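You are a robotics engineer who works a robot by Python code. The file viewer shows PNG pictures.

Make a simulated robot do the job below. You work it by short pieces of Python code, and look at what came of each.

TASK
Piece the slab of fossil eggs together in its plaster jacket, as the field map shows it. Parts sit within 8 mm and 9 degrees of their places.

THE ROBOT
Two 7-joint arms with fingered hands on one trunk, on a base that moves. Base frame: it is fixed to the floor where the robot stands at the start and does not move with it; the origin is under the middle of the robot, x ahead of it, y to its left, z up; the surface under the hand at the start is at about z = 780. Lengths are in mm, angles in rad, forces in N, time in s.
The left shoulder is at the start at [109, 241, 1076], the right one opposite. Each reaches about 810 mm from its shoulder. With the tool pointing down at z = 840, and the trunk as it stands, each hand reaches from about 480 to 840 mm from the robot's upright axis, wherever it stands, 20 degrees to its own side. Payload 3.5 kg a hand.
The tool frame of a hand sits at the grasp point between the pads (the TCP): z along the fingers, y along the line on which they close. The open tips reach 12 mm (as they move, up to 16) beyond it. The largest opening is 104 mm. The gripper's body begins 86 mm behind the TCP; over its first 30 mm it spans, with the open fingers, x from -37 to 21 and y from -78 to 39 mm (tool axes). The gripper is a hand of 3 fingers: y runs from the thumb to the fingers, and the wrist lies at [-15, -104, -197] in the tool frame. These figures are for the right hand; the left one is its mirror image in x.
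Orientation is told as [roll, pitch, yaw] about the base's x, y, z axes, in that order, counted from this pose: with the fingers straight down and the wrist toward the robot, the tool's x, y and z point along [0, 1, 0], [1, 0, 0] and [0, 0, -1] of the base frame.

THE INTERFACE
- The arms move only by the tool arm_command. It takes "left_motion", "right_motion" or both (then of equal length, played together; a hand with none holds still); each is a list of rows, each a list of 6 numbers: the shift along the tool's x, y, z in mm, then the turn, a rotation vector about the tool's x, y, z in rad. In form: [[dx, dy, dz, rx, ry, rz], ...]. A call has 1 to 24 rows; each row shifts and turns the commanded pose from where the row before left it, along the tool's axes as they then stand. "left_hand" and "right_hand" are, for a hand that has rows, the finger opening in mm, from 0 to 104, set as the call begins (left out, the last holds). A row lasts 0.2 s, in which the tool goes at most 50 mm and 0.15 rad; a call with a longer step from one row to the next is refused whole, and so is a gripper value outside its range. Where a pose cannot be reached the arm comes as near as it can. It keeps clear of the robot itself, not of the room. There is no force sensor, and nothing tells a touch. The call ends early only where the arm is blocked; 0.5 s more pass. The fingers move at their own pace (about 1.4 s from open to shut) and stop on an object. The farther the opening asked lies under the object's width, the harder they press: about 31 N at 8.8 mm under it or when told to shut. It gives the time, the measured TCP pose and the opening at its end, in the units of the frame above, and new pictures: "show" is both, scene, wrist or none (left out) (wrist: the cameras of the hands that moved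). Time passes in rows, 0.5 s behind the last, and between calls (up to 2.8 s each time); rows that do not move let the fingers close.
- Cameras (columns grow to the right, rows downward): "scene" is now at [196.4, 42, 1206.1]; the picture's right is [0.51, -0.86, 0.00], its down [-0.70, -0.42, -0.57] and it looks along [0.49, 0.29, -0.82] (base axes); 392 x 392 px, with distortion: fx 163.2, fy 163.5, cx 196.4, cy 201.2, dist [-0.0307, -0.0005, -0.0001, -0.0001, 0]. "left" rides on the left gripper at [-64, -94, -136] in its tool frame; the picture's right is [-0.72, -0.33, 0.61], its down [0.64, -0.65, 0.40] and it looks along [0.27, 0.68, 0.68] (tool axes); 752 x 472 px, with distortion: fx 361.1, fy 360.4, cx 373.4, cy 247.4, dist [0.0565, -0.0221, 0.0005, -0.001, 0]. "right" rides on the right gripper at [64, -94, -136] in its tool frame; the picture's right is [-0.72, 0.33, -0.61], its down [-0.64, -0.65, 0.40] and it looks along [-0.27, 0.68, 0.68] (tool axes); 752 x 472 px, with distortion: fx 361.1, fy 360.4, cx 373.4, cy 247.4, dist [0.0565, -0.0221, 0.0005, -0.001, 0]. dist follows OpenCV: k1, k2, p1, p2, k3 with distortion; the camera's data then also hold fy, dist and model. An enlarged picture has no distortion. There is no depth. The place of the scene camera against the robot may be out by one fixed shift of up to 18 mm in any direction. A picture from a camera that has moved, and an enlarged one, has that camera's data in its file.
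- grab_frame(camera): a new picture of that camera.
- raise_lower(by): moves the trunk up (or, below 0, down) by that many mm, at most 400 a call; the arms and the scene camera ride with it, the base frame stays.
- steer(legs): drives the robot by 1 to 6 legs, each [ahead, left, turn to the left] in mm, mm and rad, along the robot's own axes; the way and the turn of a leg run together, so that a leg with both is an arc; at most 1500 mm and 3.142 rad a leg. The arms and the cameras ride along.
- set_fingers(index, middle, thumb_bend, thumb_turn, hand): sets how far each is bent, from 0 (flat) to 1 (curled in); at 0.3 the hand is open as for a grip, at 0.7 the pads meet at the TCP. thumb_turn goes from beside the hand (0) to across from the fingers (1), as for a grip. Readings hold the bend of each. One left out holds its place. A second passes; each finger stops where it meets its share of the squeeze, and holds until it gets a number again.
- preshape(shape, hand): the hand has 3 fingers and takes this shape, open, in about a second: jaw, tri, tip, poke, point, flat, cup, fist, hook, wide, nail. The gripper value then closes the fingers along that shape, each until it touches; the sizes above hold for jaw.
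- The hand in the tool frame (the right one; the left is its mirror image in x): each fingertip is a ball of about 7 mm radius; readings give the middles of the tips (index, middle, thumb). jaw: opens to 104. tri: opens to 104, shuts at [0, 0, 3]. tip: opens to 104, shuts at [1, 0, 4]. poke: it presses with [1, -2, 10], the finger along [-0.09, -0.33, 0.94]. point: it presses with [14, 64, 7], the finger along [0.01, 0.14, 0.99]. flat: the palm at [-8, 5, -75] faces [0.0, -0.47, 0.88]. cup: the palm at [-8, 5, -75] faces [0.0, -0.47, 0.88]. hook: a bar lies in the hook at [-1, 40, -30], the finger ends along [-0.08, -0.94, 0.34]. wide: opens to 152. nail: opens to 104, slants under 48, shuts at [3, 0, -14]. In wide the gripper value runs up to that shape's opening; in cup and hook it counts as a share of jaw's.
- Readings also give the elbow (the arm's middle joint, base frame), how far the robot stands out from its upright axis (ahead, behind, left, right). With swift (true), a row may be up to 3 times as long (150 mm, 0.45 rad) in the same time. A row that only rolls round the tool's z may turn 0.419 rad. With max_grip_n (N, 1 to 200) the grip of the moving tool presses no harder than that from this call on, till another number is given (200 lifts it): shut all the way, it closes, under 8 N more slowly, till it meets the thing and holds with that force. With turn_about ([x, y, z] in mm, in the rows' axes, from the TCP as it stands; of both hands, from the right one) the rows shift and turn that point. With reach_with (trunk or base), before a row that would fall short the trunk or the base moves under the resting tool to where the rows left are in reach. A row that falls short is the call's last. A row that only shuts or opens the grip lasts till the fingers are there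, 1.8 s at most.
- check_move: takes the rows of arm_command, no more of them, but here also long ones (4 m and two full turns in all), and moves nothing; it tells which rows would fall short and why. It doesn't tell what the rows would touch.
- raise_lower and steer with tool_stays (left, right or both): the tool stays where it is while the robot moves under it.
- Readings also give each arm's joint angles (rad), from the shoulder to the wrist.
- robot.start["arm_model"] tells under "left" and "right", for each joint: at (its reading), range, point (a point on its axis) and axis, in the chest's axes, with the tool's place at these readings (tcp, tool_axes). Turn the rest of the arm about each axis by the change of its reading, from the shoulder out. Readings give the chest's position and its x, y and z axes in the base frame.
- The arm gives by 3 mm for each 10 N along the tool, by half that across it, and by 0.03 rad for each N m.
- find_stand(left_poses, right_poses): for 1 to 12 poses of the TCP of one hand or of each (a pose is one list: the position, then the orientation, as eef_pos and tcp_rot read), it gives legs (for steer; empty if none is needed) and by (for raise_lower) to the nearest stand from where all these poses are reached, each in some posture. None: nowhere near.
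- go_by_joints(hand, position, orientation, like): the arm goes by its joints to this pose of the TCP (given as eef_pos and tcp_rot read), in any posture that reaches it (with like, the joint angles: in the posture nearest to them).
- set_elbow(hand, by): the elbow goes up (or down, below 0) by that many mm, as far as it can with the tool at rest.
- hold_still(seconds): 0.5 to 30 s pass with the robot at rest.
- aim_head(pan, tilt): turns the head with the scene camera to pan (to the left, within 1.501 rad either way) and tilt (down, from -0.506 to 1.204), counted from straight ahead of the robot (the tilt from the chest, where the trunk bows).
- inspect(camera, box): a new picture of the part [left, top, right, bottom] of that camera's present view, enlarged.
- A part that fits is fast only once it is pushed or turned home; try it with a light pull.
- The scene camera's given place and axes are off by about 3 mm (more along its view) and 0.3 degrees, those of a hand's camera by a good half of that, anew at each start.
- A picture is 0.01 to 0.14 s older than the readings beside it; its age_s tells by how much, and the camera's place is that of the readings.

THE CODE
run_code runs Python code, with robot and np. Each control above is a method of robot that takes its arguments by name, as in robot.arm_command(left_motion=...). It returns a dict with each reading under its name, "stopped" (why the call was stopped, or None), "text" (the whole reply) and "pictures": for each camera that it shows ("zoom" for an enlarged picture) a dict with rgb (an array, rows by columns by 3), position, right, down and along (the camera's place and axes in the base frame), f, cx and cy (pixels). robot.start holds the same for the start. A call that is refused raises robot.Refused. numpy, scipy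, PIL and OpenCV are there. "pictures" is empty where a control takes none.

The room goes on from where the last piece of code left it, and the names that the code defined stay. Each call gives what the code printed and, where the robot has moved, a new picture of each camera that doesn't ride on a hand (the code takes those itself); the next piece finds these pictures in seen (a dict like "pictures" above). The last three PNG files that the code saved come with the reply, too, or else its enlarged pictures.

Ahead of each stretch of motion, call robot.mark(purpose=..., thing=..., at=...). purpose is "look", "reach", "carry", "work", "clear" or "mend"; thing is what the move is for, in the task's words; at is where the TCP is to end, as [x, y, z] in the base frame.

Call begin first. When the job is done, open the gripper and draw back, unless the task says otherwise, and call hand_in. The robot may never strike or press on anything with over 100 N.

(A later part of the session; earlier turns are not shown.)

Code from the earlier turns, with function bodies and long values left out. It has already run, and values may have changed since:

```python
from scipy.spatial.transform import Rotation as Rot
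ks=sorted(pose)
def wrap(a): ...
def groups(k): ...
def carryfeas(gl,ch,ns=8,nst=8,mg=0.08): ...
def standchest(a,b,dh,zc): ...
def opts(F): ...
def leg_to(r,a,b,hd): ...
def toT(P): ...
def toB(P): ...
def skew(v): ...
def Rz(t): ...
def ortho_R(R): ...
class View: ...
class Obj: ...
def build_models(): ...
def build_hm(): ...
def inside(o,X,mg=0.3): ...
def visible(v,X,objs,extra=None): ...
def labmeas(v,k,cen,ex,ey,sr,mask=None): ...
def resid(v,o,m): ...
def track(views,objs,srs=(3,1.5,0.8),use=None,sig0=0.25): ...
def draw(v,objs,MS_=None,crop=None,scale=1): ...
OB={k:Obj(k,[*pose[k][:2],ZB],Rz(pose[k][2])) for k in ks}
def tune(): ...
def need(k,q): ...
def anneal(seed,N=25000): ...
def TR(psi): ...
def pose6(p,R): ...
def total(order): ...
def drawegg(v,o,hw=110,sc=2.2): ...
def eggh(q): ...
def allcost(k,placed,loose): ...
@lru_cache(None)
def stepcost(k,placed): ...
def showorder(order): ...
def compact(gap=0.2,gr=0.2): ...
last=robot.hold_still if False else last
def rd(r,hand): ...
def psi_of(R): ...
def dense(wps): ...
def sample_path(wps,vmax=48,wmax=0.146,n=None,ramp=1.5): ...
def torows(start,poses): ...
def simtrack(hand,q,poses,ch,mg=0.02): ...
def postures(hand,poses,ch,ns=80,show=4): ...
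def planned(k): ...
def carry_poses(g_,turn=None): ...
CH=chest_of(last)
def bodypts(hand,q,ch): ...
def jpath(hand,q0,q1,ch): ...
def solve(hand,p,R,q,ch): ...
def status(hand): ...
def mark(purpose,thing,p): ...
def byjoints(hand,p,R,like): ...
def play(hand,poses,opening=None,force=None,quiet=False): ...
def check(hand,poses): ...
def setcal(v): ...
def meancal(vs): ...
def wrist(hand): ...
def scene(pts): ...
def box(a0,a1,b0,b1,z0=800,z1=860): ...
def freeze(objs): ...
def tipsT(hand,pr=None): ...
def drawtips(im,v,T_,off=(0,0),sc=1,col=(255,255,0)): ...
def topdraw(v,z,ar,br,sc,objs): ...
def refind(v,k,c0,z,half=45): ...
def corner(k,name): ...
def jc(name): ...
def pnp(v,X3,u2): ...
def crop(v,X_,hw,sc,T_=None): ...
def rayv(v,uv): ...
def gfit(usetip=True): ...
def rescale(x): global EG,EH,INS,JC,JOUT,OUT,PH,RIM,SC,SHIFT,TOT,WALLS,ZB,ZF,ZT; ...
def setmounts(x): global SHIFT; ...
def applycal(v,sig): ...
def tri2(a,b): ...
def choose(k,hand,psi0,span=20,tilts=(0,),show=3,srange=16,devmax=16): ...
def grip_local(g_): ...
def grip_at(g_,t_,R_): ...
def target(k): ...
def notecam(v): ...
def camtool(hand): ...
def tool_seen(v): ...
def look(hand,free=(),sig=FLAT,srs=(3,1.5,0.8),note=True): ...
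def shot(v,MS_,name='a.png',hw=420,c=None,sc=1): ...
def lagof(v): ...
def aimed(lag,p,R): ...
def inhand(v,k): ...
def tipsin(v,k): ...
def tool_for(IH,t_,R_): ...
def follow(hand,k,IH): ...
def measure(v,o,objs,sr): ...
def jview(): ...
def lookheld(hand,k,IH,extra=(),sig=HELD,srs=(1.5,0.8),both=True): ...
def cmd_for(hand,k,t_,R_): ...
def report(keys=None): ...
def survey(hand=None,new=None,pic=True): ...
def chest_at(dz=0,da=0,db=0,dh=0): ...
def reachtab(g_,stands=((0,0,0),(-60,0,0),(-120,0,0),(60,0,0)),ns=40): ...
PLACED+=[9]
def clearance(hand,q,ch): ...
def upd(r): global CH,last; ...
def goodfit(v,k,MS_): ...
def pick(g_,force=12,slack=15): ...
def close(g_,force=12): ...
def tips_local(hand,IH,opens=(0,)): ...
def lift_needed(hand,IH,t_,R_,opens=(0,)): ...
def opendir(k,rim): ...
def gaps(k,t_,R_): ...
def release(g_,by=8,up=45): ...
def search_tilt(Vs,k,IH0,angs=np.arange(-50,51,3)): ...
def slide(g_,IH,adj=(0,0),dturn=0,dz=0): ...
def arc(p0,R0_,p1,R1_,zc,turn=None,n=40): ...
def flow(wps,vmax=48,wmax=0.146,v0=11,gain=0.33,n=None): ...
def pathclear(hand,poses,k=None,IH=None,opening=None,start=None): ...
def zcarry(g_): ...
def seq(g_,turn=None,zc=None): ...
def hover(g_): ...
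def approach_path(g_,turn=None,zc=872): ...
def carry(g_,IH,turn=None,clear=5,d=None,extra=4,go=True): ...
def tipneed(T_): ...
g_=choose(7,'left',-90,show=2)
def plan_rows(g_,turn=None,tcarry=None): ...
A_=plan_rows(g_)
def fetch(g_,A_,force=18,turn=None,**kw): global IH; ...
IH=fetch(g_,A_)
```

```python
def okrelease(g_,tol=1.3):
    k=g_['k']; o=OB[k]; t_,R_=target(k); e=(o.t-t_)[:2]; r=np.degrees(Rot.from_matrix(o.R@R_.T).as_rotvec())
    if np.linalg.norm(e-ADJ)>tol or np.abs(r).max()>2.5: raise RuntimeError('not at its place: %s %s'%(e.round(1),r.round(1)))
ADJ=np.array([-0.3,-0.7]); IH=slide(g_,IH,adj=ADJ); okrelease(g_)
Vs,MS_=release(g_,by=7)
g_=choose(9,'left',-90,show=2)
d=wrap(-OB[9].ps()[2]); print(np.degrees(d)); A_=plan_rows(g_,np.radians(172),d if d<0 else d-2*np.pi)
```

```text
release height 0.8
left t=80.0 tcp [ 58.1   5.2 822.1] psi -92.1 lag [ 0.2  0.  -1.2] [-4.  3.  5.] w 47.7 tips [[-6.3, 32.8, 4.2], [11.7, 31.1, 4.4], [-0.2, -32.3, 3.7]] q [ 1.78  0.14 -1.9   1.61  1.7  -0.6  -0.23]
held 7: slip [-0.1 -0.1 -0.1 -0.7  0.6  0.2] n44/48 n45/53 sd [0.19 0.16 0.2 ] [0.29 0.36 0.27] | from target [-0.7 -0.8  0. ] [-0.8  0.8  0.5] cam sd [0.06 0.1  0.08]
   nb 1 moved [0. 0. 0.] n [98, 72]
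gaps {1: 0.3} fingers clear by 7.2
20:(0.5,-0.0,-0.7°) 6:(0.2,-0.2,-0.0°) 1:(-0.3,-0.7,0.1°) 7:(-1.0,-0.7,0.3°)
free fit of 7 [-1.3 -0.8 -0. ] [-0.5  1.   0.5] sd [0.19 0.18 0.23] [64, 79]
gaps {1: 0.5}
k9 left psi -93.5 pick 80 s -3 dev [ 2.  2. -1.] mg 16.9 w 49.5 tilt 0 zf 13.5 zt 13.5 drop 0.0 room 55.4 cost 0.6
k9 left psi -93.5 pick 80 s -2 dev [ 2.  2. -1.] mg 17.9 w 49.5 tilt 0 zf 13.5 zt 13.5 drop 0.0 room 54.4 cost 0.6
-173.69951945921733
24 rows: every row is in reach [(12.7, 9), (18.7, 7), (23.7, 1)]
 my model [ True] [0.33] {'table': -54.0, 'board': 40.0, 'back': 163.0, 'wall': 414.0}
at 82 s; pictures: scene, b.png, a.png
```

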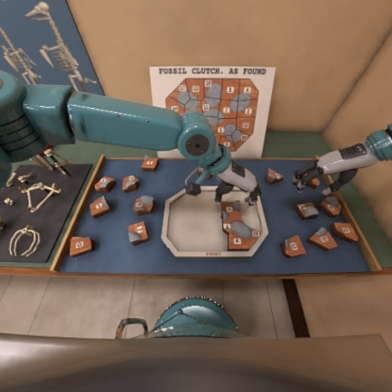

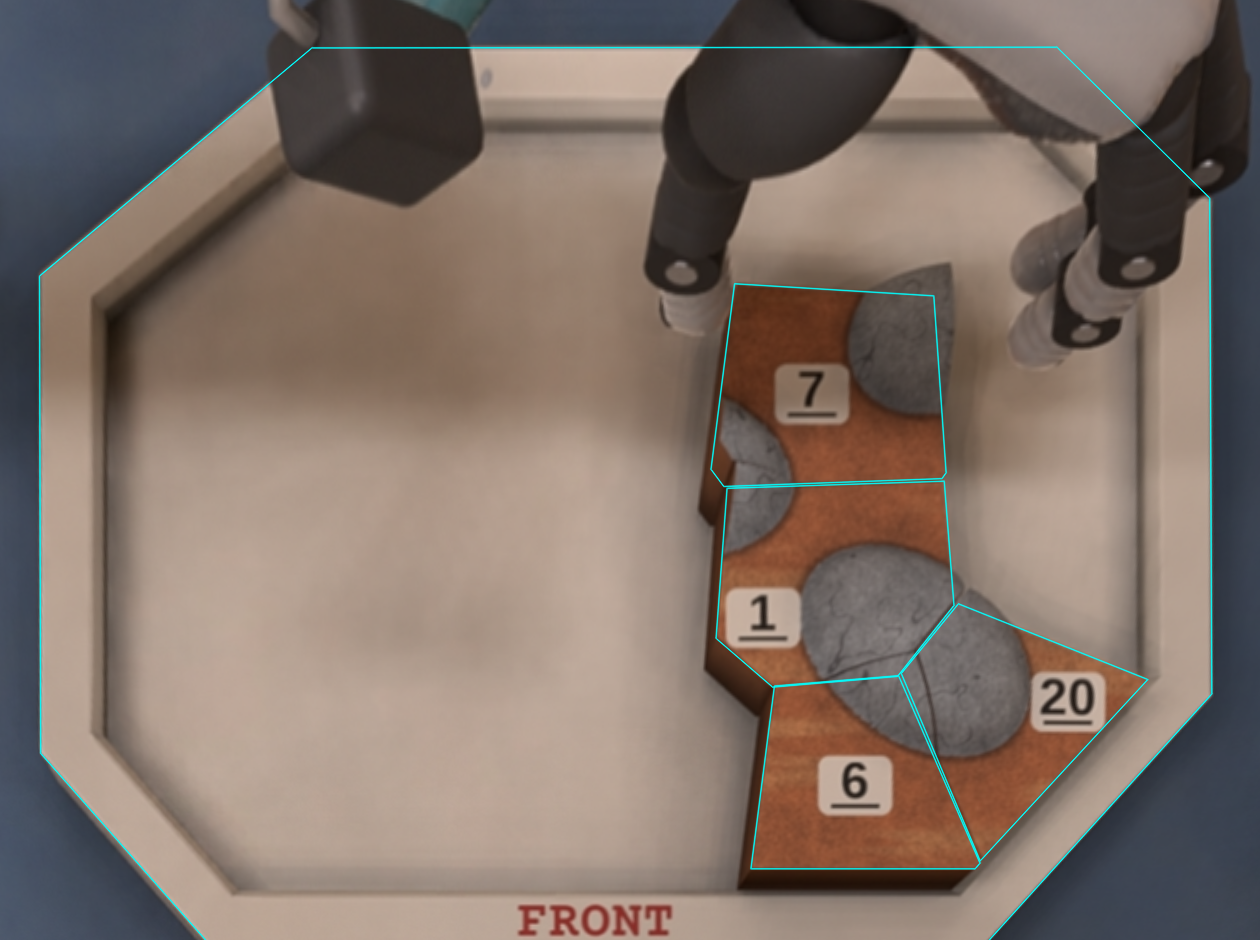

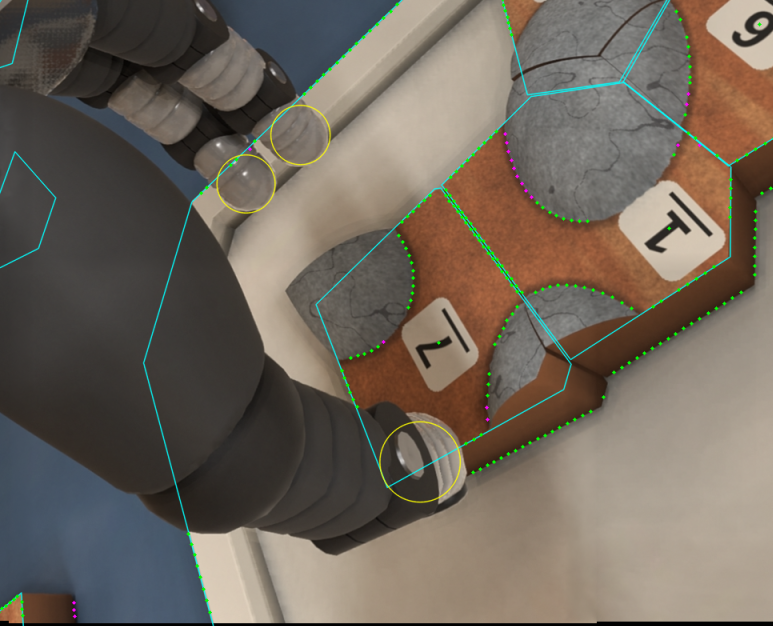

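```python
IH=fetch(g_,A_,turn=d)
```

```text
left t=87.4 tcp [-220.6  219.2  841.6] psi 80.3 lag [-0.7  0.2 -1. ] [-6. -2.  1.] w 63.9 tips [[-6.0, 39.2, 4.0], [10.7, 39.4, 3.9], [0.5, -39.8, 3.5]] q [ 1.77  0.04 -1.94  0.8   1.29 -1.67  2.17]
seen tcp-read [-0.6 -0.5 -0.2] [-4.  2.  1.] cam sd [1.08 0.67 0.53] | 9: d[-0.4  0.   0.   0.  -0.  -0.3] n95/96
seen tcp-read [ 0.   0.5 -0.9] [ 1. -2.  1.] cam sd [0.69 0.92 0.62] | 9: d[-0.  -0.3 -0.   0.  -0.  -0. ] n76/76
off [ 0.4 -0.2 -0.4] tips over foot [12.8 12.7 13.4]
left t=90.1 tcp [-219.9  218.   807.7] psi 79.8 lag [-0.9 -1.2 -0.8] [-0. -2.  0.] w 43.4 tips [[-5.9, 28.9, 4.0], [11.0, 28.9, 3.8], [-0.3, -30.6, 3.5]] q [ 1.7   0.03 -1.94  0.77  1.25 -1.61  2.19]
seen tcp-read [-0.1  0.4 -1.1] [-1. -2.  1.] cam sd [0.71 0.92 0.67] | 9: d[ 2.2 -0.7 -0.   0.1 -0.1  0.2] n68/68
tip heights [12.5 12.6 13. ] from faces [5.2 5.8 4.5]
drop 0.6 open 1.00 off [0.3 5.  0. ] first stop 12.6 gaps there {7: 5.9, 'rim': -3.1} at target {7: 0.9, 'rim': 1.9}
28 rows; clear [(5.1, 'rim'), (6.0, 7), (154.0, 'wall')]
left t=96.6 tcp [ 62.6  61.8 832.3] psi -93.3 lag [ 0.5  0.3 -0.5] [ 0. -3.  8.] w 41.6 tips [[-6.4, 28.7, 3.8], [11.2, 28.4, 3.5], [-0.1, -29.9, 2.4]] q [ 1.68  0.08 -1.74  1.3   1.86 -0.8  -0.57]
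held 9: slip [ 0.3 -0.1 -1.1 -0.8  0.4  0.1] n68/68 n70/73 sd [0.1  0.11 0.14] [0.15 0.25 0.18] | from target [ 1.1  5.4 10.7] [-0.7  0.3  0.6] cam sd [0.05 0.09 0.07]
   nb 7 moved [ 0.  -0.1 -0.5] n [103, 63]
gaps {7: 6.2, 'rim': -3.6}
at 97 s; pictures: scene, a.png, b.png
```

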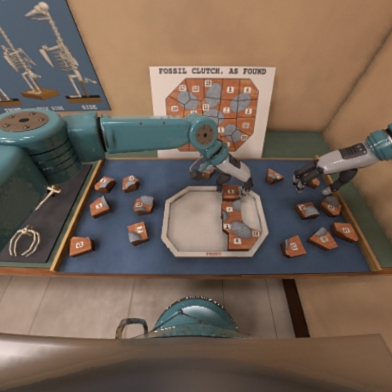

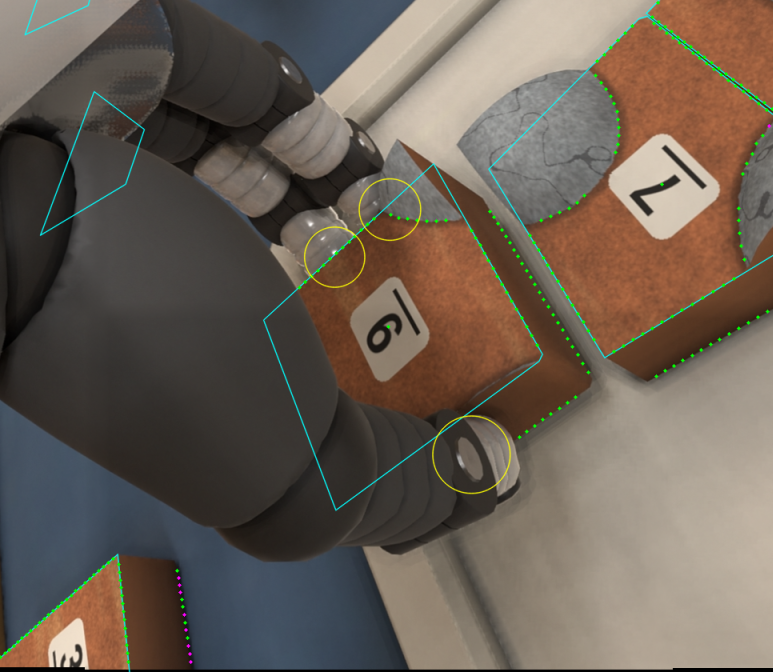

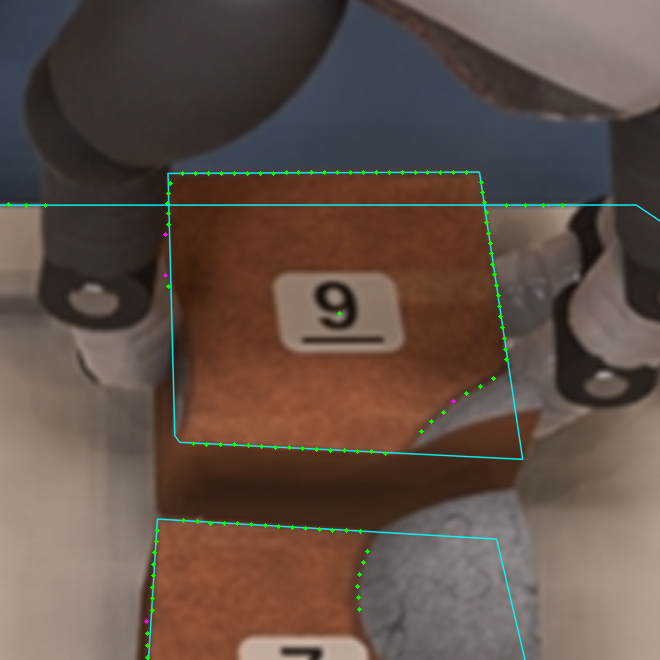

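```python
ADJ=np.array([-0.3,-0.5]); IH=slide(g_,IH,adj=ADJ,dz=0.4); okrelease(g_)
Vs,MS_=release(g_,by=7)
g_=choose(11,'left',-6,show=2); A_=plan_rows(g_)
```

```text
release height 1.2
left t=98.1 tcp [ 59.6  56.1 823.2] psi -93.9 lag [-1.   0.7 -0.1] [-0.  7.  7.] w 41.4 tips [[-6.4, 28.7, 3.8], [11.2, 28.4, 3.5], [0.2, -30.9, 2.8]] q [ 1.67  0.09 -1.75  1.32  1.84 -0.78 -0.56]
held 9: slip [-0.2 -0.   0.2 -0.4  0.5 -0.3] n46/46 n67/71 sd [0.11 0.12 0.15] [0.16 0.26 0.19] | from target [-1.4 -0.8  1.5] [-0.5  0.8 -0.5] cam sd [0.05 0.09 0.07]
   nb 7 moved [ 0.  0. -0.] n [103, 64]
gaps {7: 0.0, 'rim': 2.5} fingers clear by 7.8
20:(0.5,0.0,-0.6°) 6:(0.2,-0.2,-0.0°) 1:(-0.2,-0.8,0.1°) 7:(-1.0,-0.8,-0.2°) 9:(-1.3,-0.5,-0.9°)
free fit of 9 [-1.3 -0.6  0.1] [-0.4 -0.1 -0.8] sd [0.12 0.14 0.19] [67, 74]
gaps {7: 0.2, 'rim': 2.2}
k11 left psi -5.0 pick -27 s -3 dev [-0. -0.  1.] mg 13.5 w 48.4 tilt 0 zf 13.5 zt 13.5 drop 0.0 room 16.8 cost 0.2
k11 left psi -5.0 pick -27 s -2 dev [-0. -0.  1.] mg 12.5 w 48.4 tilt 0 zf 13.5 zt 13.5 drop 0.0 room 17.7 cost 0.2
11 rows: every row is in reach [(9.8, 11), (16.5, 3), (18.9, 9)]
 my model [ True] [0.32] {'table': -54.0, 'board': 23.0, 'back': 214.0, 'wall': 417.0}
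at 100 s; pictures: scene, b.png, a.png
```

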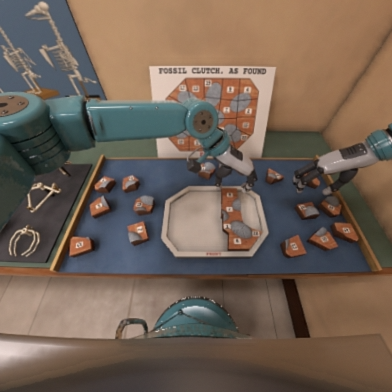

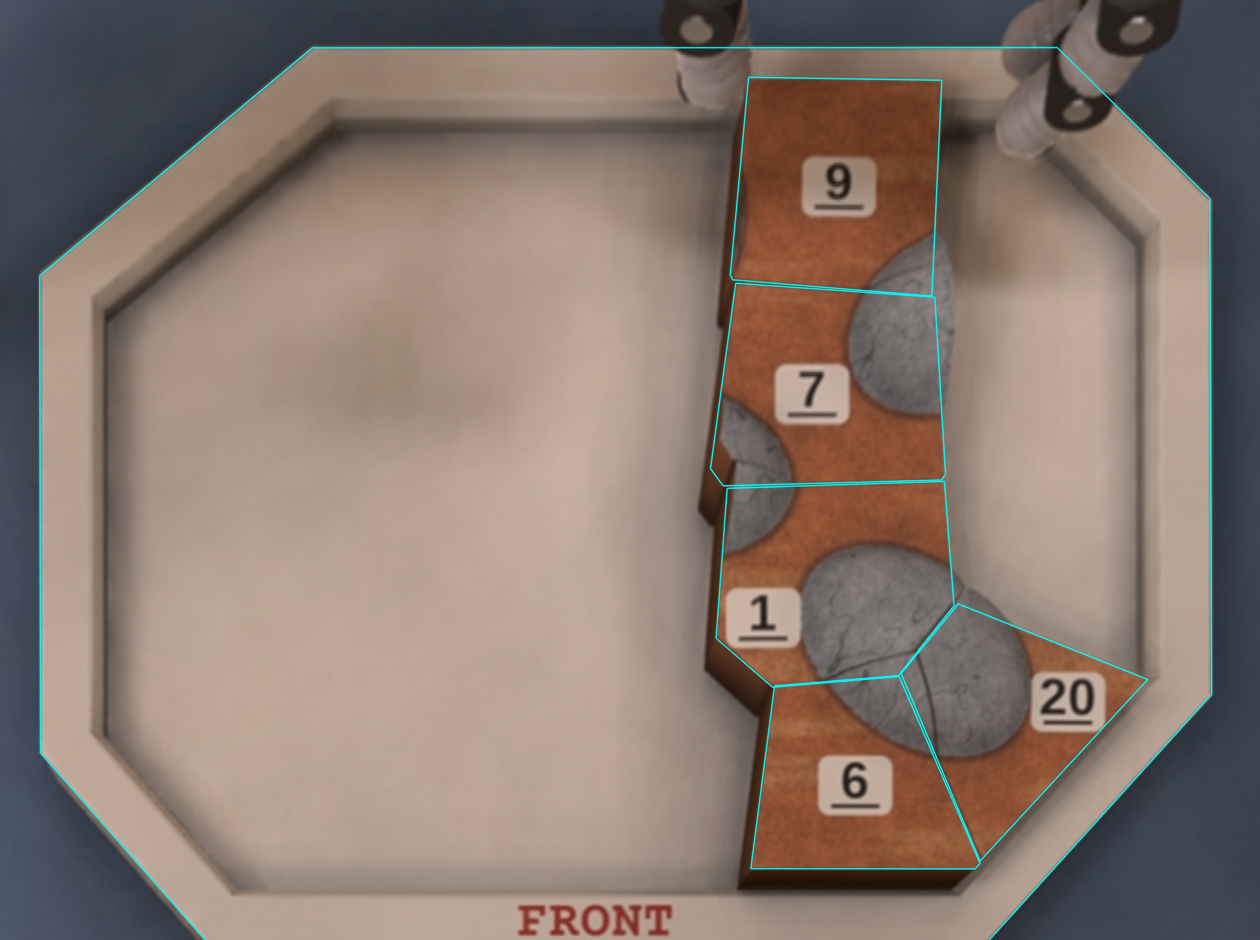

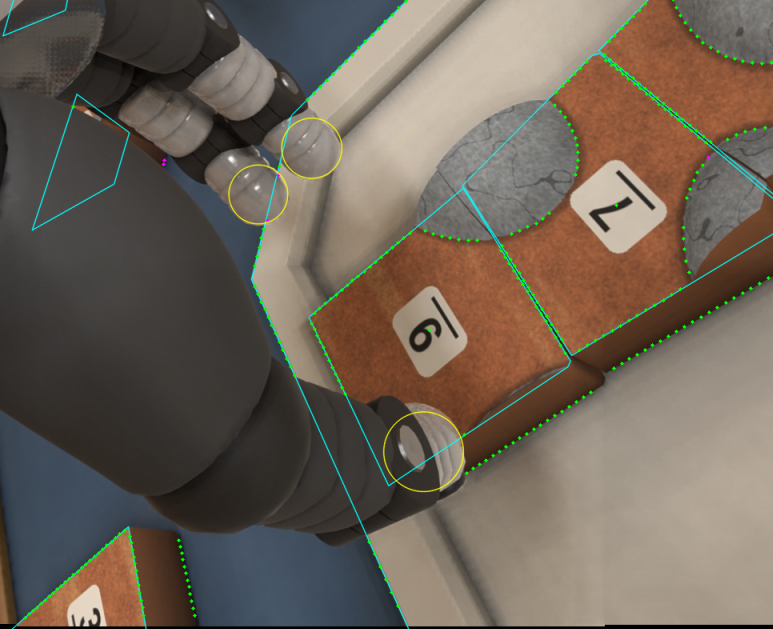

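```python
IH=fetch(g_,A_)
```

```text
left t=102.8 tcp [ -8.3 178.5 842.4] psi -27.3 lag [-0.1 -0.1 -0.2] [ 1. -3.  1.] w 62.1 tips [[-6.1, 38.3, 3.0], [10.9, 39.7, 4.0], [-0.2, -39.9, 2.9]] q [ 1.92  0.09 -2.06  1.34  1.22 -0.71  1.06]
seen tcp-read [ 0.6  0.9 -1. ] [1. 0. 1.] cam sd [0.18 0.16 0.32] | 11: d[ 0.2 -0.2  0.   0.   0.   0.4] n78/93
seen tcp-read [-0.1  1.2 -0.2] [ 3. -0.  2.] cam sd [0.18 0.1  0.34] | 11: d[ 0.  -0.   0.  -0.  -0.  -0.6] n56/62
off [-0.3 -0.2  0.3] tips over foot [14.5 13.6 14.6]
left t=105.5 tcp [ -8.1 176.4 807.9] psi -26.9 lag [ 0.4 -1.2 -0.7] [1. 3. 4.] w 42.3 tips [[-5.9, 27.6, 4.0], [11.3, 28.5, 4.3], [-0.2, -30.0, 3.2]] q [ 1.81  0.09 -2.01  1.31  1.1  -0.74  1.08]
seen tcp-read [-0.2  1.3 -0.1] [3. 0. 1.] cam sd [0.18 0.1  0.34] | 11: d[-0.7 -2.1  0.  -0.  -0.1  0.3] n51/57
tip heights [13.6 13.4 14.4] from faces [4.4 5.  5. ]
drop 0.6 open 0.95 off [-5.2 -0.8  0. ] first stop 12.6 gaps there {1: 9.7, 7: 4.4, 9: 4.1} at target {1: 6.2, 7: -0.7, 9: -0.7}
10 rows; clear [(3.7, 9), (4.4, 7), (9.7, 1)]
left t=108.0 tcp [  4.3  12.4 834. ] psi -4.4 lag [ 0.6 -1.4  0.1] [-3. -3.  1.] w 41.1 tips [[-5.9, 27.6, 4.0], [10.5, 28.1, 4.7], [-0.1, -29.3, 3.3]] q [ 1.93 -0.   -2.    1.93  0.94 -1.36  2.03]
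held 11: slip [ 0.2 -0.1  0.   0.  -0.2  0.1] n44/48 n0/0 sd [0.24 0.37 0.55] [0.64 0.42 0.45] | from target [-5.  -1.4 12.4] [-0.1 -0.3  0.3] cam sd [0.1  0.06 0.1 ]
   nb 7 moved [-0.1  0.1  0.1] n [80, 12]
   nb 9 moved [-0.   0.2  0. ] n [70, 6]
gaps {1: 9.1, 7: 3.9, 9: 4.2}
at 108 s; pictures: scene, a.png, b.png
```

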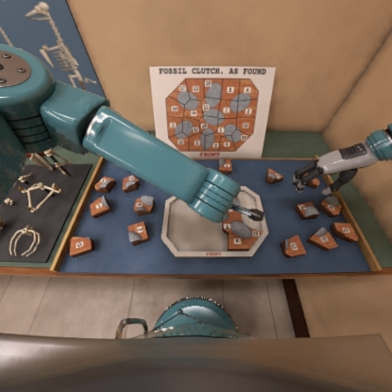

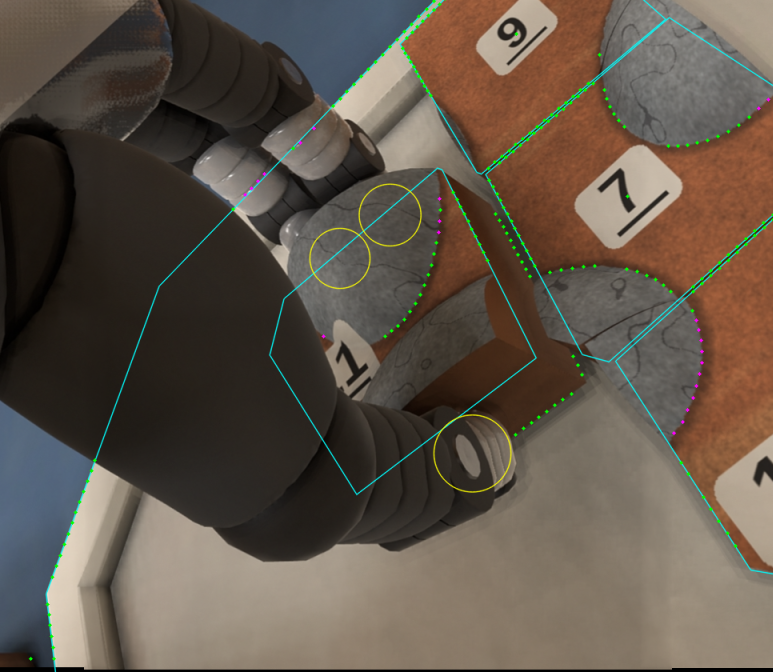

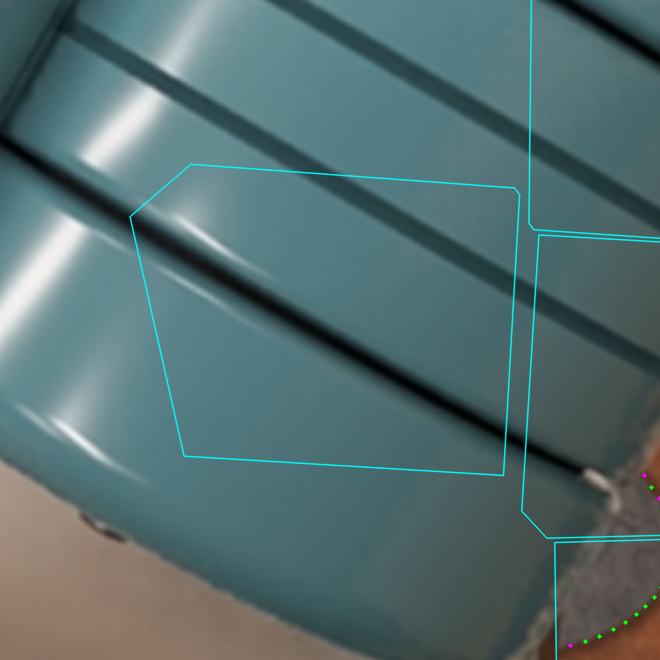

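```python
ADJ=np.array([-0.7,0.3]); IH=slide(g_,IH,adj=ADJ,dz=0.3); okrelease(g_)
Vs,MS_=release(g_,by=7)
```

```text
release height 1.1
left t=109.1 tcp [  7.8  15.6 821.9] psi -4.4 lag [-0.2  0.1 -0.6] [-7.  5.  6.] w 40.8 tips [[-5.9, 27.6, 4.0], [10.5, 28.1, 4.7], [0.2, -30.3, 3.1]] q [ 1.9  -0.03 -2.01  1.89  0.92 -1.35  2.02]
held 11: slip [-0.4 -0.3  0.1  0.  -0.2 -0.1] n31/34 n0/0 sd [0.34 0.38 0.55] [0.64 0.61 0.52] | from target [-1.   1.2  0.9] [-0.1  0.   0.2] cam sd [0.1  0.06 0.09]
   nb 7 moved [ 0.   0.1 -0.1] n [80, 6]
   nb 9 moved [ 0.5  0.4 -0. ] n [70, 0]
gaps {1: 7.7, 7: 0.3, 9: 0.2} fingers clear by 6.7
20:(0.4,0.1,-0.6°) 6:(0.2,-0.1,-0.0°) 1:(-0.3,-0.6,0.2°) 7:(-1.1,-0.6,-0.3°) 9:(-0.9,0.0,-0.7°) 11:(-1.3,1.2,0.5°)
free fit of 11 [-1.7  1.4 -0.5] [-0.1  0.8  0.6] sd [0.26 0.25 0.38] [41, 75]
gaps {1: 7.8, 7: 0.5, 9: 0.5}
at 111 s; pictures: scene, b.png, a.png
```

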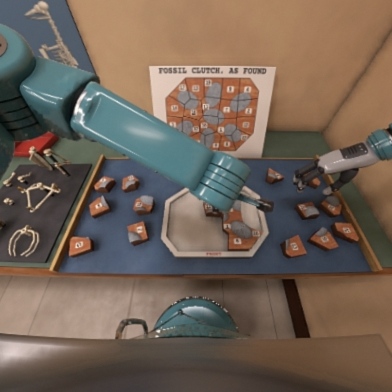

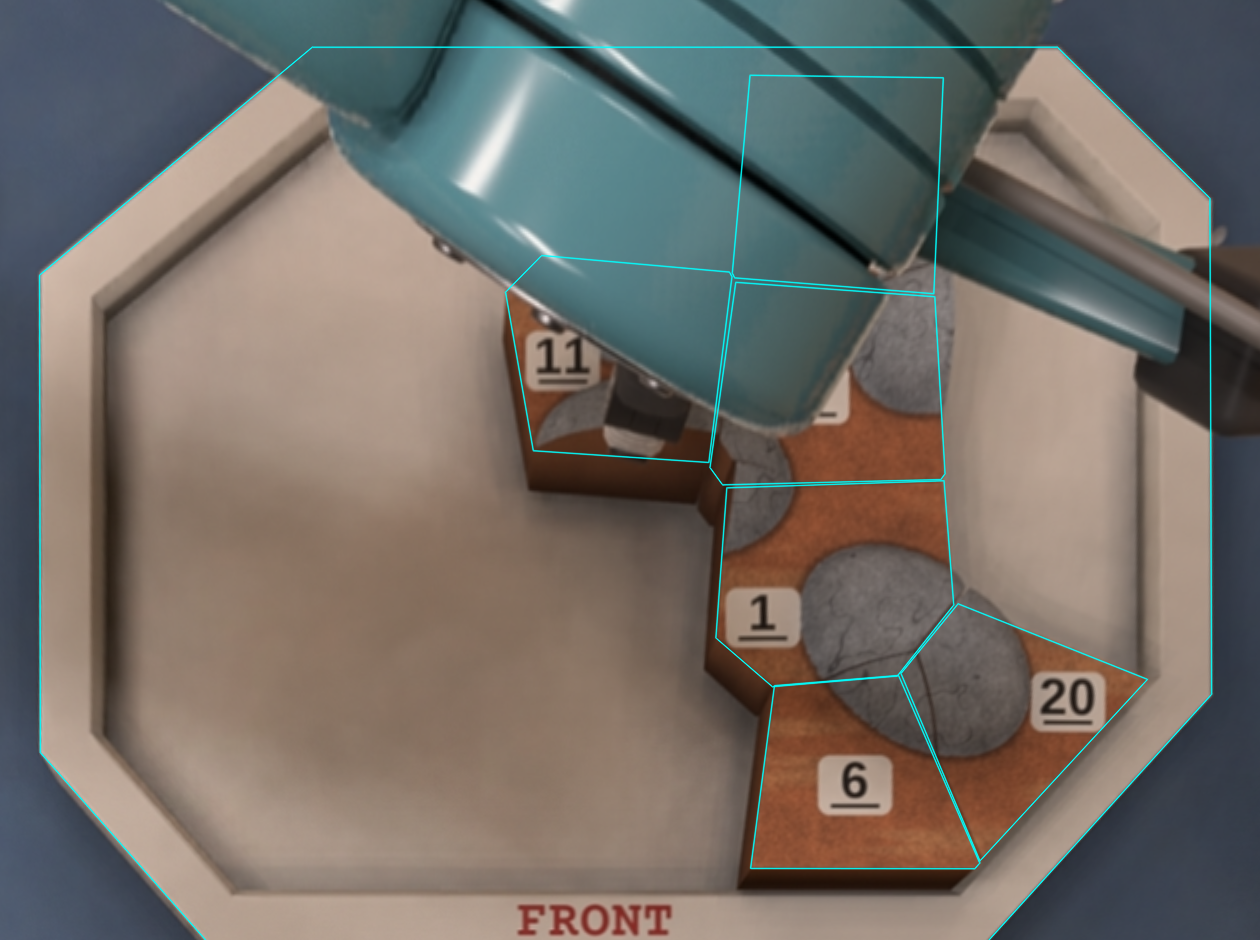

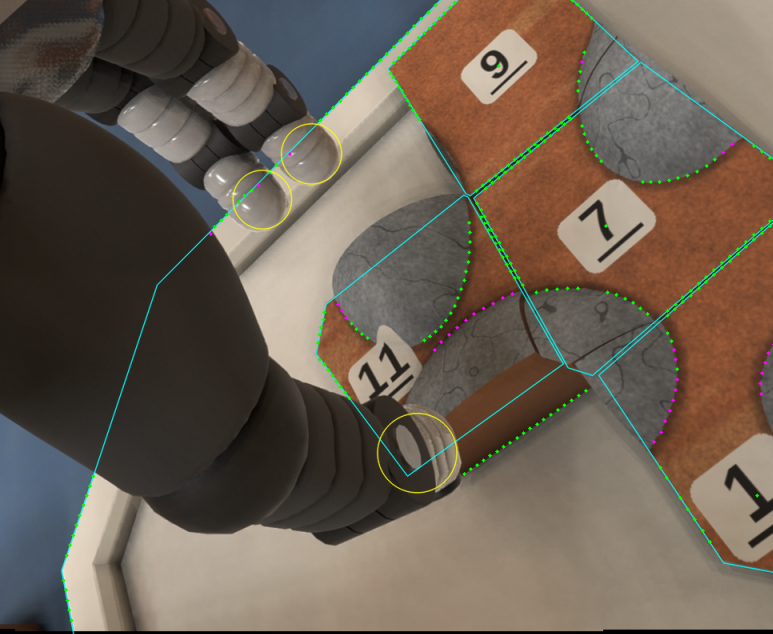

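```python
def trychoose(*a,**k):
    try: return choose(*a,**k)
    except IndexError: print('no grip',a); return None
keepP=list(PLACED); keepO={k:(OB[k].t.copy(),OB[k].R.copy()) for k in ks}
def pretend(k): PLACED.append(k); OB[k].t,OB[k].R=target(k)[0].copy(),target(k)[1].copy()
def restore():
    PLACED[:]=keepP
    for k in ks: OB[k].t,OB[k].R=keepO[k][0].copy(),keepO[k][1].copy()
ST=((0,0,0),(80,0,0),(140,0,0))
try:
  for k,opts_ in((15,(('left',-9),('left',-87))),(2,(('left',3),('left',-87),('right',3))),(18,(('left',-90),('left',90),('right',90),('left',6))),(8,(('left',-93),('left',-171))),(5,(('left',12),('left',-90),('left',-168))),(12,(('left',-90),('left',-24)))):
    for hand,ps_ in opts_:
        g1=trychoose(k,hand,ps_,show=1,span=12)
        if g1 and g1['drop']<17: reachtab(g1,ST,ns=30)
    pretend(k)
finally: restore()
```

```text
rn 162 stand (0, 0, 0)  rows(115): False 0.02 rows(-245): True 0.02 | any: none
  turn 162 stand (80, 0, 0)  rows(115): False 0.02 rows(-245): True 0.02 | any: 2 ok, best 0.02 [1.62, 0.87, -2.04, 2.21, -1.82, 1.82, 0.2] j4min 1.35
  turn 162 stand (140, 0, 0)  rows(115): False 0.02 rows(-245): True 0.02 | any: 2 ok, best 0.17 [1.46, 0.77, -2.1, 2.0, -1.92, 1.69, 0.14] j4min 1.09
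  turn -198 stand (0, 0, 0)  rows(115): False 0.02 rows(-245): False 0.02 | any: none
  turn -198 stand (80, 0, 0)  rows(115): False 0.02 rows(-245): False 0.02 | any: 1 ok, best 0.02 [1.77, 0.8, -2.22, 2.21, -1.77, 1.7, 0.23] j4min 1.35
  turn -198 stand (140, 0, 0)  rows(115): False 0.02 rows(-245): False 0.02 | any: none
k2 left psi 4.5 pick 114 s -3 dev [ 1.  1. -2.] mg 20.3 w 45.5 tilt 0 zf 16.7 zt 16.7 drop 11.6 room 30.6 cost 1.7
  turn -109 stand (0, 0, 0)  rows(119): False 0.02 rows(-241): False 0.02 | any: 1 ok, best 0.02 [2.13, 0.26, -2.16, 2.02, -1.17, 1.58, 0.38] j4min 1.43
  turn -109 stand (80, 0, 0)  rows(119): False 0.02 rows(-241): True 0.02 | any: 1 ok, best 0.02 [1.6, 0.34, -1.94, 1.81, -1.54, 1.81, 0.36] j4min 1.21
  turn -109 stand (140, 0, 0)  rows(119): False 0.02 rows(-241): False 0.02 | any: none
k2 left psi -84.0 pick 25 s -11 dev [-6. -6. -2.] mg 8.1 w 56.2 tilt 0 zf 16.7 zt 16.7 drop 12.1 room 14.6 cost 4.2
  turn -109 stand (0, 0, 0)  rows(30): False 0.02 | any: none
  turn -109 stand (80, 0, 0)  rows(30): True 0.02 | any: 2 ok, best 0.13 [1.33, 0.62, -1.82, 2.35, 0.51, -1.87, 2.19] j4min 1.27
  turn -109 stand (140, 0, 0)  rows(30): False 0.02 | any: 3 ok, best 0.18 [0.43, 0.52, -1.06, 2.15, -0.08, -1.82, 1.48] j4min 0.98
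k2 right psi 4.5 pick 114 s 2 dev [ 1.  1. -2.] mg 20.3 w 45.4 tilt 0 zf 16.7 zt 16.7 drop 11.6 room 28.7 cost 1.7
  turn -109 stand (0, 0, 0)  rows(34): False 0.02 | any: 4 ok, best 0.05 [1.47, -0.01, -1.44, 1.56, 1.55, -1.12, -0.51] j4min 1.51
  turn -109 stand (80, 0, 0)  rows(34): False 0.02 | any: 8 ok, best 0.25 [1.56, -0.08, -1.89, 1.33, 1.98, -0.73, -0.82] j4min 1.23
  turn -109 stand (140, 0, 0)  rows(34): True 0.02 | any: 10 ok, best 0.24 [1.15, -0.11, -1.59, 1.08, 1.65, -0.95, -0.97] j4min 0.91
k18 left psi -90.0 pick -97 s -7 dev [-4. -4.  4.] mg 6.4 w 55.7 tilt 0 zf 16.7 zt 16.7 drop 16.7 room 20.1 cost 7.1
  turn 7 stand (0, 0, 0)  rows(-92): True 0.05 | any: 2 ok, best 0.48 [1.69, 0.95, -1.67, 1.89, 1.98, -0.98, -0.93] j4min 1.84
  turn 7 stand (80, 0, 0)  rows(-92): True 0.02 | any: 15 ok, best 0.67 [1.15, 0.82, -1.27, 1.65, 1.74, -1.11, -1.04] j4min 1.56
  turn 7 stand (140, 0, 0)  rows(-92): True 0.02 | any: 18 ok, best 0.67 [0.88, 0.66, -1.05, 1.42, 1.6, -1.19, -1.2] j4min 1.28
k18 left psi 90.0 pick 83 s 2 dev [ 4.  4. -4.] mg 7.0 w 56.1 tilt 0 zf 16.7 zt 16.7 drop 11.6 room 21.3 cost 3.0
  turn 7 stand (0, 0, 0)  rows(88): False 0.02 | any: 2 ok, best 0.02 [1.94, 0.34, -1.96, 1.9, -1.64, 1.85, -0.16] j4min 1.31
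  turn 7 stand (80, 0, 0)  rows(88): False 0.02 | any: 3 ok, best 0.02 [1.56, 0.33, -1.87, 1.68, -1.93, 1.87, -0.28] j4min 1.06
  turn 7 stand (140, 0, 0)  rows(88): False 0.02 | any: none
k18 right psi 90.0 pick 83 s 5 dev [ 4.  4. -4.] mg 7.2 w 56.0 tilt 0 zf 16.7 zt 16.7 drop 11.6 room 21.9 cost 2.7
  turn 7 stand (0, 0, 0)  rows(3): True 0.02 | any: 10 ok, best 0.33 [1.43, 0.0, -1.35, 1.47, 1.23, -1.09, -0.07] j4min 1.42
  turn 7 stand (80, 0, 0)  rows(3): True 0.14 | any: 17 ok, best 0.34 [1.3, -0.03, -1.51, 1.22, 1.32, -0.88, -0.26] j4min 1.11
  turn 7 stand (140, 0, 0)  rows(3): True 0.13 | any: 23 ok, best 0.20 [1.17, -0.13, -1.56, 0.93, -1.68, 0.76, 2.63] j4min 0.73
k18 left psi 1.5 pick -5 s -7 dev [-6. -6. 15.] mg 12.1 w 49.8 tilt 0 zf 25.7 zt 25.7 drop 15.8 room 44.7 cost 8.8
  turn 7 stand (0, 0, 0)  rows(-0): True 0.13 | any: 3 ok, best 0.02 [1.34, 0.85, -1.31, 2.37, -2.46, 1.57, -1.82] j4min 2.04
  turn 7 stand (80, 0, 0)  rows(-0): True 0.18 | any: 4 ok, best 0.04 [0.58, 0.59, -0.76, 2.17, 0.3, -1.56, 0.83] j4min 1.86
  turn 7 stand (140, 0, 0)  rows(-0): True 0.11 | any: 7 ok, best 0.41 [1.4, 0.71, -1.98, 1.96, 0.43, -1.07, 1.63] j4min 1.67
k8 left psi -93.0 pick 68 s -9 dev [-4. -4.  5.] mg 11.5 w 47.0 tilt 0 zf 16.7 zt 16.7 drop 11.6 room 4.0 cost 3.5
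  turn -161 stand (0, 0, 0)  rows(73): True 0.10 | any: 4 ok, best 0.10 [1.92, 0.75, -1.97, 1.79, -2.04, 1.66, -0.88] j4min 1.74
  turn -161 stand (80, 0, 0)  rows(73): True 0.15 | any: 2 ok, best 0.14 [1.07, 0.63, -1.11, 1.55, 0.46, -1.85, 1.88] j4min 1.46
  turn -161 stand (140, 0, 0)  rows(73): True 0.08 | any: 10 ok, best 0.35 [1.06, 0.55, -1.3, 1.3, 0.5, -1.62, 1.95] j4min 1.16
  turn 199 stand (0, 0, 0)  rows(73): False 0.02 | any: 2 ok, best 0.02 [1.91, 0.75, -1.94, 1.79, -2.05, 1.67, -0.89] j4min 1.43
  turn 199 stand (80, 0, 0)  rows(73): False 0.02 | any: 4 ok, best 0.02 [1.03, 0.61, -1.04, 1.55, -2.73, 1.87, -1.3] j4min 1.17
  turn 199 stand (140, 0, 0)  rows(73): False 0.02 | any: 1 ok, best 0.02 [0.99, 0.53, -1.17, 1.3, -2.73, 1.65, -1.26] j4min 0.85
k8 left psi -178.5 pick -17 s 2 dev [-2. -2. 15.] mg 6.4 w 55.1 tilt 0 zf 16.7 zt 16.7 drop 14.7 room 18.9 cost 8.0
  turn -161 stand (0, 0, 0)  rows(-13): True 0.08 | any: 6 ok, best 0.25 [1.27, 1.21, -1.17, 1.93, 1.11, -0.97, 0.47] j4min 1.37
  turn -161 stand (80, 0, 0)  rows(-13): True 0.02 | any: 17 ok, best 0.23 [1.74, 1.05, -2.1, 1.71, 1.04, -0.5, 0.72] j4min 1.10
  turn -161 stand (140, 0, 0)  rows(-13): True 0.02 | any: 18 ok, best 0.14 [0.7, 0.85, -0.82, 1.49, 0.9, -0.83, 0.18] j4min 0.75
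  turn 199 stand (0, 0, 0)  rows(-13): False 0.02 | any: 1 ok, best 0.02 [1.6, 1.24, -1.56, 1.93, -2.0, 0.86, -2.6] j4min 1.38
  turn 199 stand (80, 0, 0)  rows(-13): False 0.02 | any: 2 ok, best 0.02 [0.89, 1.03, -0.96, 1.71, -2.17, 0.89, -2.8] j4min 1.10
  turn 199 stand (140, 0, 0)  rows(-13): False 0.02 | any: 2 ok, best 0.02 [0.91, 0.94, -1.19, 1.49, -2.17, 0.69, -2.82] j4min 0.75
k5 left psi 12.0 pick 43 s 0 dev [ 12.  12. -12.] mg 7.4 w 52.4 tilt 0 zf 15.6 zt 15.6 drop 0.0 room 17.1 cost 4.1
  turn -31 stand (0, 0, 0)  rows(47): False 0.03 | any: none
  turn -31 stand (80, 0, 0)  rows(47): True 0.15 | any: 7 ok, best 0.15 [1.92, 0.81, -2.4, 2.13, 0.75, -1.32, 2.34] j4min 2.01
  turn -31 stand (140, 0, 0)  rows(47): True 0.12 | any: 7 ok, best 0.13 [0.28, 0.51, -0.46, 1.92, -0.05, -1.64, 1.22] j4min 1.80
k5 left psi -91.5 pick -61 s -6 dev [ 4.  4. -2.] mg 12.1 w 51.9 tilt 0 zf 16.7 zt 16.7 drop 25.2 room 19.2 cost 13.1
k5 left psi -168.0 pick -137 s -3 dev [-12. -12.  12.] mg 10.9 w 52.2 tilt 0 zf 15.6 zt 15.6 drop 0.0 room 21.9 cost 4.1
  turn -31 stand (0, 0, 0)  rows(-133): True 0.03 rows(227): False 0.02 | any: 12 ok, best 0.37 [1.69, 0.98, -1.64, 1.5, 2.14, -1.63, -1.9] j4min 1.45
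  turn -31 stand (80, 0, 0)  rows(-133): True 0.02 rows(227): False 0.02 | any: 11 ok, best 0.36 [1.33, 0.82, -1.43, 1.22, -1.18, 1.64, 1.1] j4min 1.12
  turn -31 stand (140, 0, 0)  rows(-133): False 0.02 rows(227): False 0.02 | any: 12 ok, best 0.42 [1.22, 0.65, -1.51, 0.9, -1.18, 1.59, 0.91] j4min 0.69
k12 left psi -88.5 pick 25 s -1 dev [ 3.  3. -5.] mg 7.6 w 52.9 tilt 0 zf 16.7 zt 16.7 drop 11.6 room 101.4 cost 2.7
  turn -113 stand (0, 0, 0)  rows(30): True 0.19 | any: 2 ok, best 0.18 [1.06, 0.66, -0.88, 2.0, 0.45, -1.82, 1.28] j4min 1.96
  turn -113 stand (80, 0, 0)  rows(30): True 0.03 | any: 5 ok, best 0.42 [0.86, 0.6, -0.92, 1.78, 0.31, -1.59, 1.25] j4min 1.69
  turn -113 stand (140, 0, 0)  rows(30): True 0.04 | any: 8 ok, best 0.63 [0.85, 0.57, -1.09, 1.55, 0.3, -1.37, 1.34] j4min 1.43
k12 left psi -24.0 pick 89 s 0 dev [ 11.  11. -10.] mg 6.8 w 50.9 tilt 0 zf 13.5 zt 13.5 drop 0.0 room 89.5 cost 3.9
  turn -113 stand (0, 0, 0)  rows(94): True 0.16 | any: 3 ok, best 0.16 [1.89, 0.41, -1.94, 1.53, 1.38, -1.82, 2.65] j4min 1.48
  turn -113 stand (80, 0, 0)  rows(94): True 0.28 | any: 1 ok, best 0.18 [1.59, 0.32, -1.9, 1.26, -1.93, 1.72, -0.58] j4min 1.15
  turn -113 stand (140, 0, 0)  rows(94): True 0.17 | any: 7 ok, best 0.08 [1.45, 0.17, -2.06, 0.94, -1.86, 1.52, -0.67] j4min 0.74
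at 111 s; pictures: none, as the robot has not moved
```

```python
for ps_ in(-9,-87):
    g1=choose(15,'left',ps_,show=1,span=12); reachtab(g1,((0,0,0),(80,0,0),(140,0,0),(100,50,0),(100,0,-40),(100,50,-40),(100,-50,0)),ns=40)
```

```text
k15 left psi -9.0 pick -171 s -3 dev [ 12.  12. -12.] mg 11.0 w 45.7 tilt 0 zf 16.7 zt 16.7 drop 11.6 room 27.9 cost 5.2
  turn 162 stand (0, 0, 0)  rows(-166): True 0.02 rows(194): False 0.02 | any: 7 ok, best 0.11 [1.4, 1.18, -1.33, 2.04, 1.95, -1.86, -2.06] j4min 1.64
  turn 162 stand (80, 0, 0)  rows(-166): True 0.02 rows(194): False 0.02 | any: 2 ok, best 0.11 [1.08, 1.04, -1.25, 1.82, 1.74, -1.82, -2.2] j4min 1.45
  turn 162 stand (140, 0, 0)  rows(-166): True 0.02 rows(194): False 0.02 | any: none
  turn 162 stand (100, 50, 0)  rows(-166): True 0.02 rows(194): False 0.02 | any: 1 ok, best 0.12 [0.91, 1.07, -1.09, 1.69, 1.63, -1.88, -2.38] j4min 1.59
  turn 162 stand (100, 0, -40)  rows(-166): True 0.02 rows(194): False 0.02 | any: 4 ok, best 0.14 [1.24, 0.92, -1.47, 1.57, 1.77, -1.76, -2.33] j4min 1.25
  turn 162 stand (100, 50, -40)  rows(-166): True 0.02 rows(194): False 0.02 | any: 6 ok, best 0.20 [1.21, 1.0, -1.43, 1.51, 1.73, -1.81, -2.46] j4min 1.40
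  turn 162 stand (100, -50, 0)  rows(-166): False 0.02 rows(194): False 0.02 | any: none
  turn -198 stand (0, 0, 0)  rows(-166): False 0.02 rows(194): False 0.02 | any: 2 ok, best 0.02 [1.29, 1.17, -1.2, 2.04, -1.21, 1.91, 1.1] j4min 1.64
  turn -198 stand (80, 0, 0)  rows(-166): False 0.02 rows(194): False 0.02 | any: 6 ok, best 0.02 [1.02, 1.03, -1.17, 1.83, -1.43, 1.86, 0.95] j4min 1.45
  turn -198 stand (140, 0, 0)  rows(-166): False 0.02 rows(194): False 0.02 | any: 7 ok, best 0.02 [0.75, 0.86, -0.98, 1.6, -1.65, 1.91, 0.82] j4min 1.23
  turn -198 stand (100, 50, 0)  rows(-166): False 0.02 rows(194): False 0.02 | any: 4 ok, best 0.12 [1.54, 1.09, -1.94, 1.7, -1.26, 1.57, 0.7] j4min 1.59
  turn -198 stand (100, 0, -40)  rows(-166): False 0.02 rows(194): False 0.02 | any: 7 ok, best 0.02 [1.02, 0.89, -1.15, 1.57, -1.51, 1.91, 0.84] j4min 1.25
  turn -198 stand (100, 50, -40)  rows(-166): False 0.02 rows(194): False 0.02 | any: 8 ok, best 0.05 [1.35, 1.0, -1.64, 1.51, -1.33, 1.72, 0.66] j4min 1.40
  turn -198 stand (100, -50, 0)  rows(-166): False 0.02 rows(194): False 0.02 | any: none
k15 left psi -88.5 pick 110 s 8 dev [-1. -1.  3.] mg 3.8 w 55.4 tilt 0 zf 16.7 zt 16.7 drop 11.6 room 1.2 cost 10.8
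  turn 162 stand (0, 0, 0)  rows(115): False 0.02 rows(-245): True 0.02 | any: none
  turn 162 stand (80, 0, 0)  rows(115): False 0.02 rows(-245): True 0.02 | any: 1 ok, best 0.10 [1.84, 0.76, -2.3, 2.21, 1.41, -1.63, -2.9] j4min 1.35
  turn 162 stand (140, 0, 0)  rows(115): False 0.02 rows(-245): True 0.02 | any: 3 ok, best 0.04 [1.2, 0.84, -1.77, 2.0, -2.05, 1.88, 0.06] j4min 1.08
  turn 162 stand (100, 50, 0)  rows(115): False 0.02 rows(-245): False 0.02 | any: 2 ok, best 0.16 [1.83, 0.89, -2.4, 2.15, -1.86, 1.58, 0.1] j4min 1.45
  turn 162 stand (100, 0, -40)  rows(115): False 0.02 rows(-245): True 0.02 | any: 5 ok, best 0.25 [1.68, 0.75, -2.16, 2.0, -1.79, 1.68, 0.09] j4min 1.06
  turn 162 stand (100, 50, -40)  rows(115): False 0.02 rows(-245): False 0.02 | any: 3 ok, best 0.22 [1.8, 0.84, -2.32, 2.0, -1.82, 1.58, -0.01] j4min 1.26
  turn 162 stand (100, -50, 0)  rows(115): False 0.02 rows(-245): True 0.02 | any: 8 ok, best 0.15 [1.57, 0.66, -2.05, 2.11, 1.38, -1.77, -2.84] j4min 1.04
  turn -198 stand (0, 0, 0)  rows(115): False 0.02 rows(-245): False 0.02 | any: none
  turn -198 stand (80, 0, 0)  rows(115): False 0.02 rows(-245): False 0.02 | any: none
  turn -198 stand (140, 0, 0)  rows(115): False 0.02 rows(-245): False 0.02 | any: none
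  turn -198 stand (100, 50, 0)  rows(115): False 0.02 rows(-245): False 0.02 | any: 1 ok, best 0.02 [1.81, 0.9, -2.38, 2.15, -1.86, 1.59, 0.09] j4min 1.45
  turn -198 stand (100, 0, -40)  rows(115): False 0.02 rows(-245): False 0.02 | any: none
  turn -198 stand (100, 50, -40)  rows(115): True 0.02 rows(-245): False 0.02 | any: none
  turn -198 stand (100, -50, 0)  rows(115): False 0.02 rows(-245): False 0.02 | any: none
at 111 s; pictures: none, as the robot has not moved
```

```python
g_=choose(15,'left',-9,show=3,span=12); d=wrap(-OB[15].ps()[2]); print(np.degrees(d))
A_=plan_rows(g_,np.radians(-166),d)
S_=seq(g_,d); cand=postures('left',S_,CH,ns=150,show=4)
ok,mm,Q=simtrack('left',[last['left_joint angles']],A_+S_[1:],CH); print(Q[::4,0].round(2))
```

```text
k15 left psi -9.0 pick -171 s -3 dev [ 12.  12. -12.] mg 11.0 w 45.7 tilt 0 zf 16.7 zt 16.7 drop 11.6 room 27.9 cost 5.2
k15 left psi -9.0 pick -171 s -2 dev [ 12.  12. -12.] mg 12.0 w 45.3 tilt 0 zf 16.7 zt 16.7 drop 11.6 room 29.0 cost 5.2
k15 left psi -9.0 pick -171 s -4 dev [ 12.  12. -12.] mg 10.0 w 46.1 tilt 0 zf 16.7 zt 16.7 drop 11.6 room 26.9 cost 5.2
161.71514780891692
23 rows: every row is in reach [(16.9, 11), (17.1, 9), (19.7, 15)]
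 my model [ True] [0.02] {'table': -50.0, 'board': 191.0, 'back': 372.0, 'wall': 350.0}
  margin 0.12 [ 1.57  1.18 -1.53  2.02  1.98 -1.81 -2.1 ] -> [ 1.57 -0.28 -1.57  1.67  0.73 -1.76  1.7 ] elbow [[-559.0, -199.0, 1087.0], [-180.0, -60.0, 1057.0]]
[[ 2.02  0.05 -1.94  1.99  1.   -1.34  1.94]
 [ 2.1   0.42 -2.06  2.27  0.84 -0.95  1.51]
 [ 2.39  0.62 -2.47  2.3   1.14 -0.28  0.66]
 [ 2.2   0.98 -2.25  2.17  2.17 -0.73 -1.02]
 [ 2.14  1.06 -2.17  2.04  2.29 -1.2  -1.65]
 [ 2.15  1.1  -2.2   2.02  2.17 -1.55 -2.12]
 [ 2.13  1.11 -2.22  2.02  2.11 -1.58 -2.22]
 [ 2.15  1.03 -2.16  2.08  2.29 -1.25 -1.69]
 [ 2.19  0.88 -2.21  2.21  2.18 -0.71 -1.  ]
 [ 2.28  0.52 -2.26  2.31  1.15 -0.4   0.69]
 [ 2.02  0.18 -1.91  2.19  0.89 -1.05  1.51]
 [ 1.94 -0.29 -1.82  1.73  1.04 -1.43  1.92]]
at 111 s; pictures: scene
```

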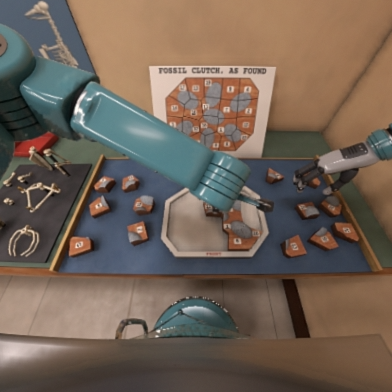

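```python
mark('reach','piece 15',grip_at(g_,OB[15].t,OB[15].R)[0]); play('left',A_,opening=g_['w']+16)
IH=pick(g_,force=16)
IH=carry(g_,IH,d,go=False)
```

```text
left t=116.3 tcp [-370.1 -100.3  841.3] psi -170.7 lag [-0.4 -0.9 -1.3] [-2.  1.  0.] w 61.0 tips [[-6.5, 38.3, 4.3], [11.6, 37.8, 3.7], [0.3, -39.5, 3.3]] q [ 1.97  1.12 -2.09  2.    2.05 -1.59 -2.2 ]
seen tcp-read [ 1.2 -1.3  1.2] [ 1. -2. -2.] cam sd [0.75 1.32 0.55] | 15: d[ 0.7 -1.8  0.   0.  -0.  -0. ] n81/88
Traceback (most recent call last):
  File "code83", line 3, in <module>
    IH=pick(g_,force=16)
  File "code61", line 20, in pick
    if not goodfit(v,k,MS_) or np.linalg.norm(o.t-o.t0)>1.0: shot(v,MS_); raise RuntimeError('piece not where expected')
                                                                          ^^^^^^^^^^^^^^^^^^^^^^^^^^^^^^^^^^^^^^^^^^^^^^
RuntimeError: piece not where expected
at 116 s; pictures: scene, a.png
```

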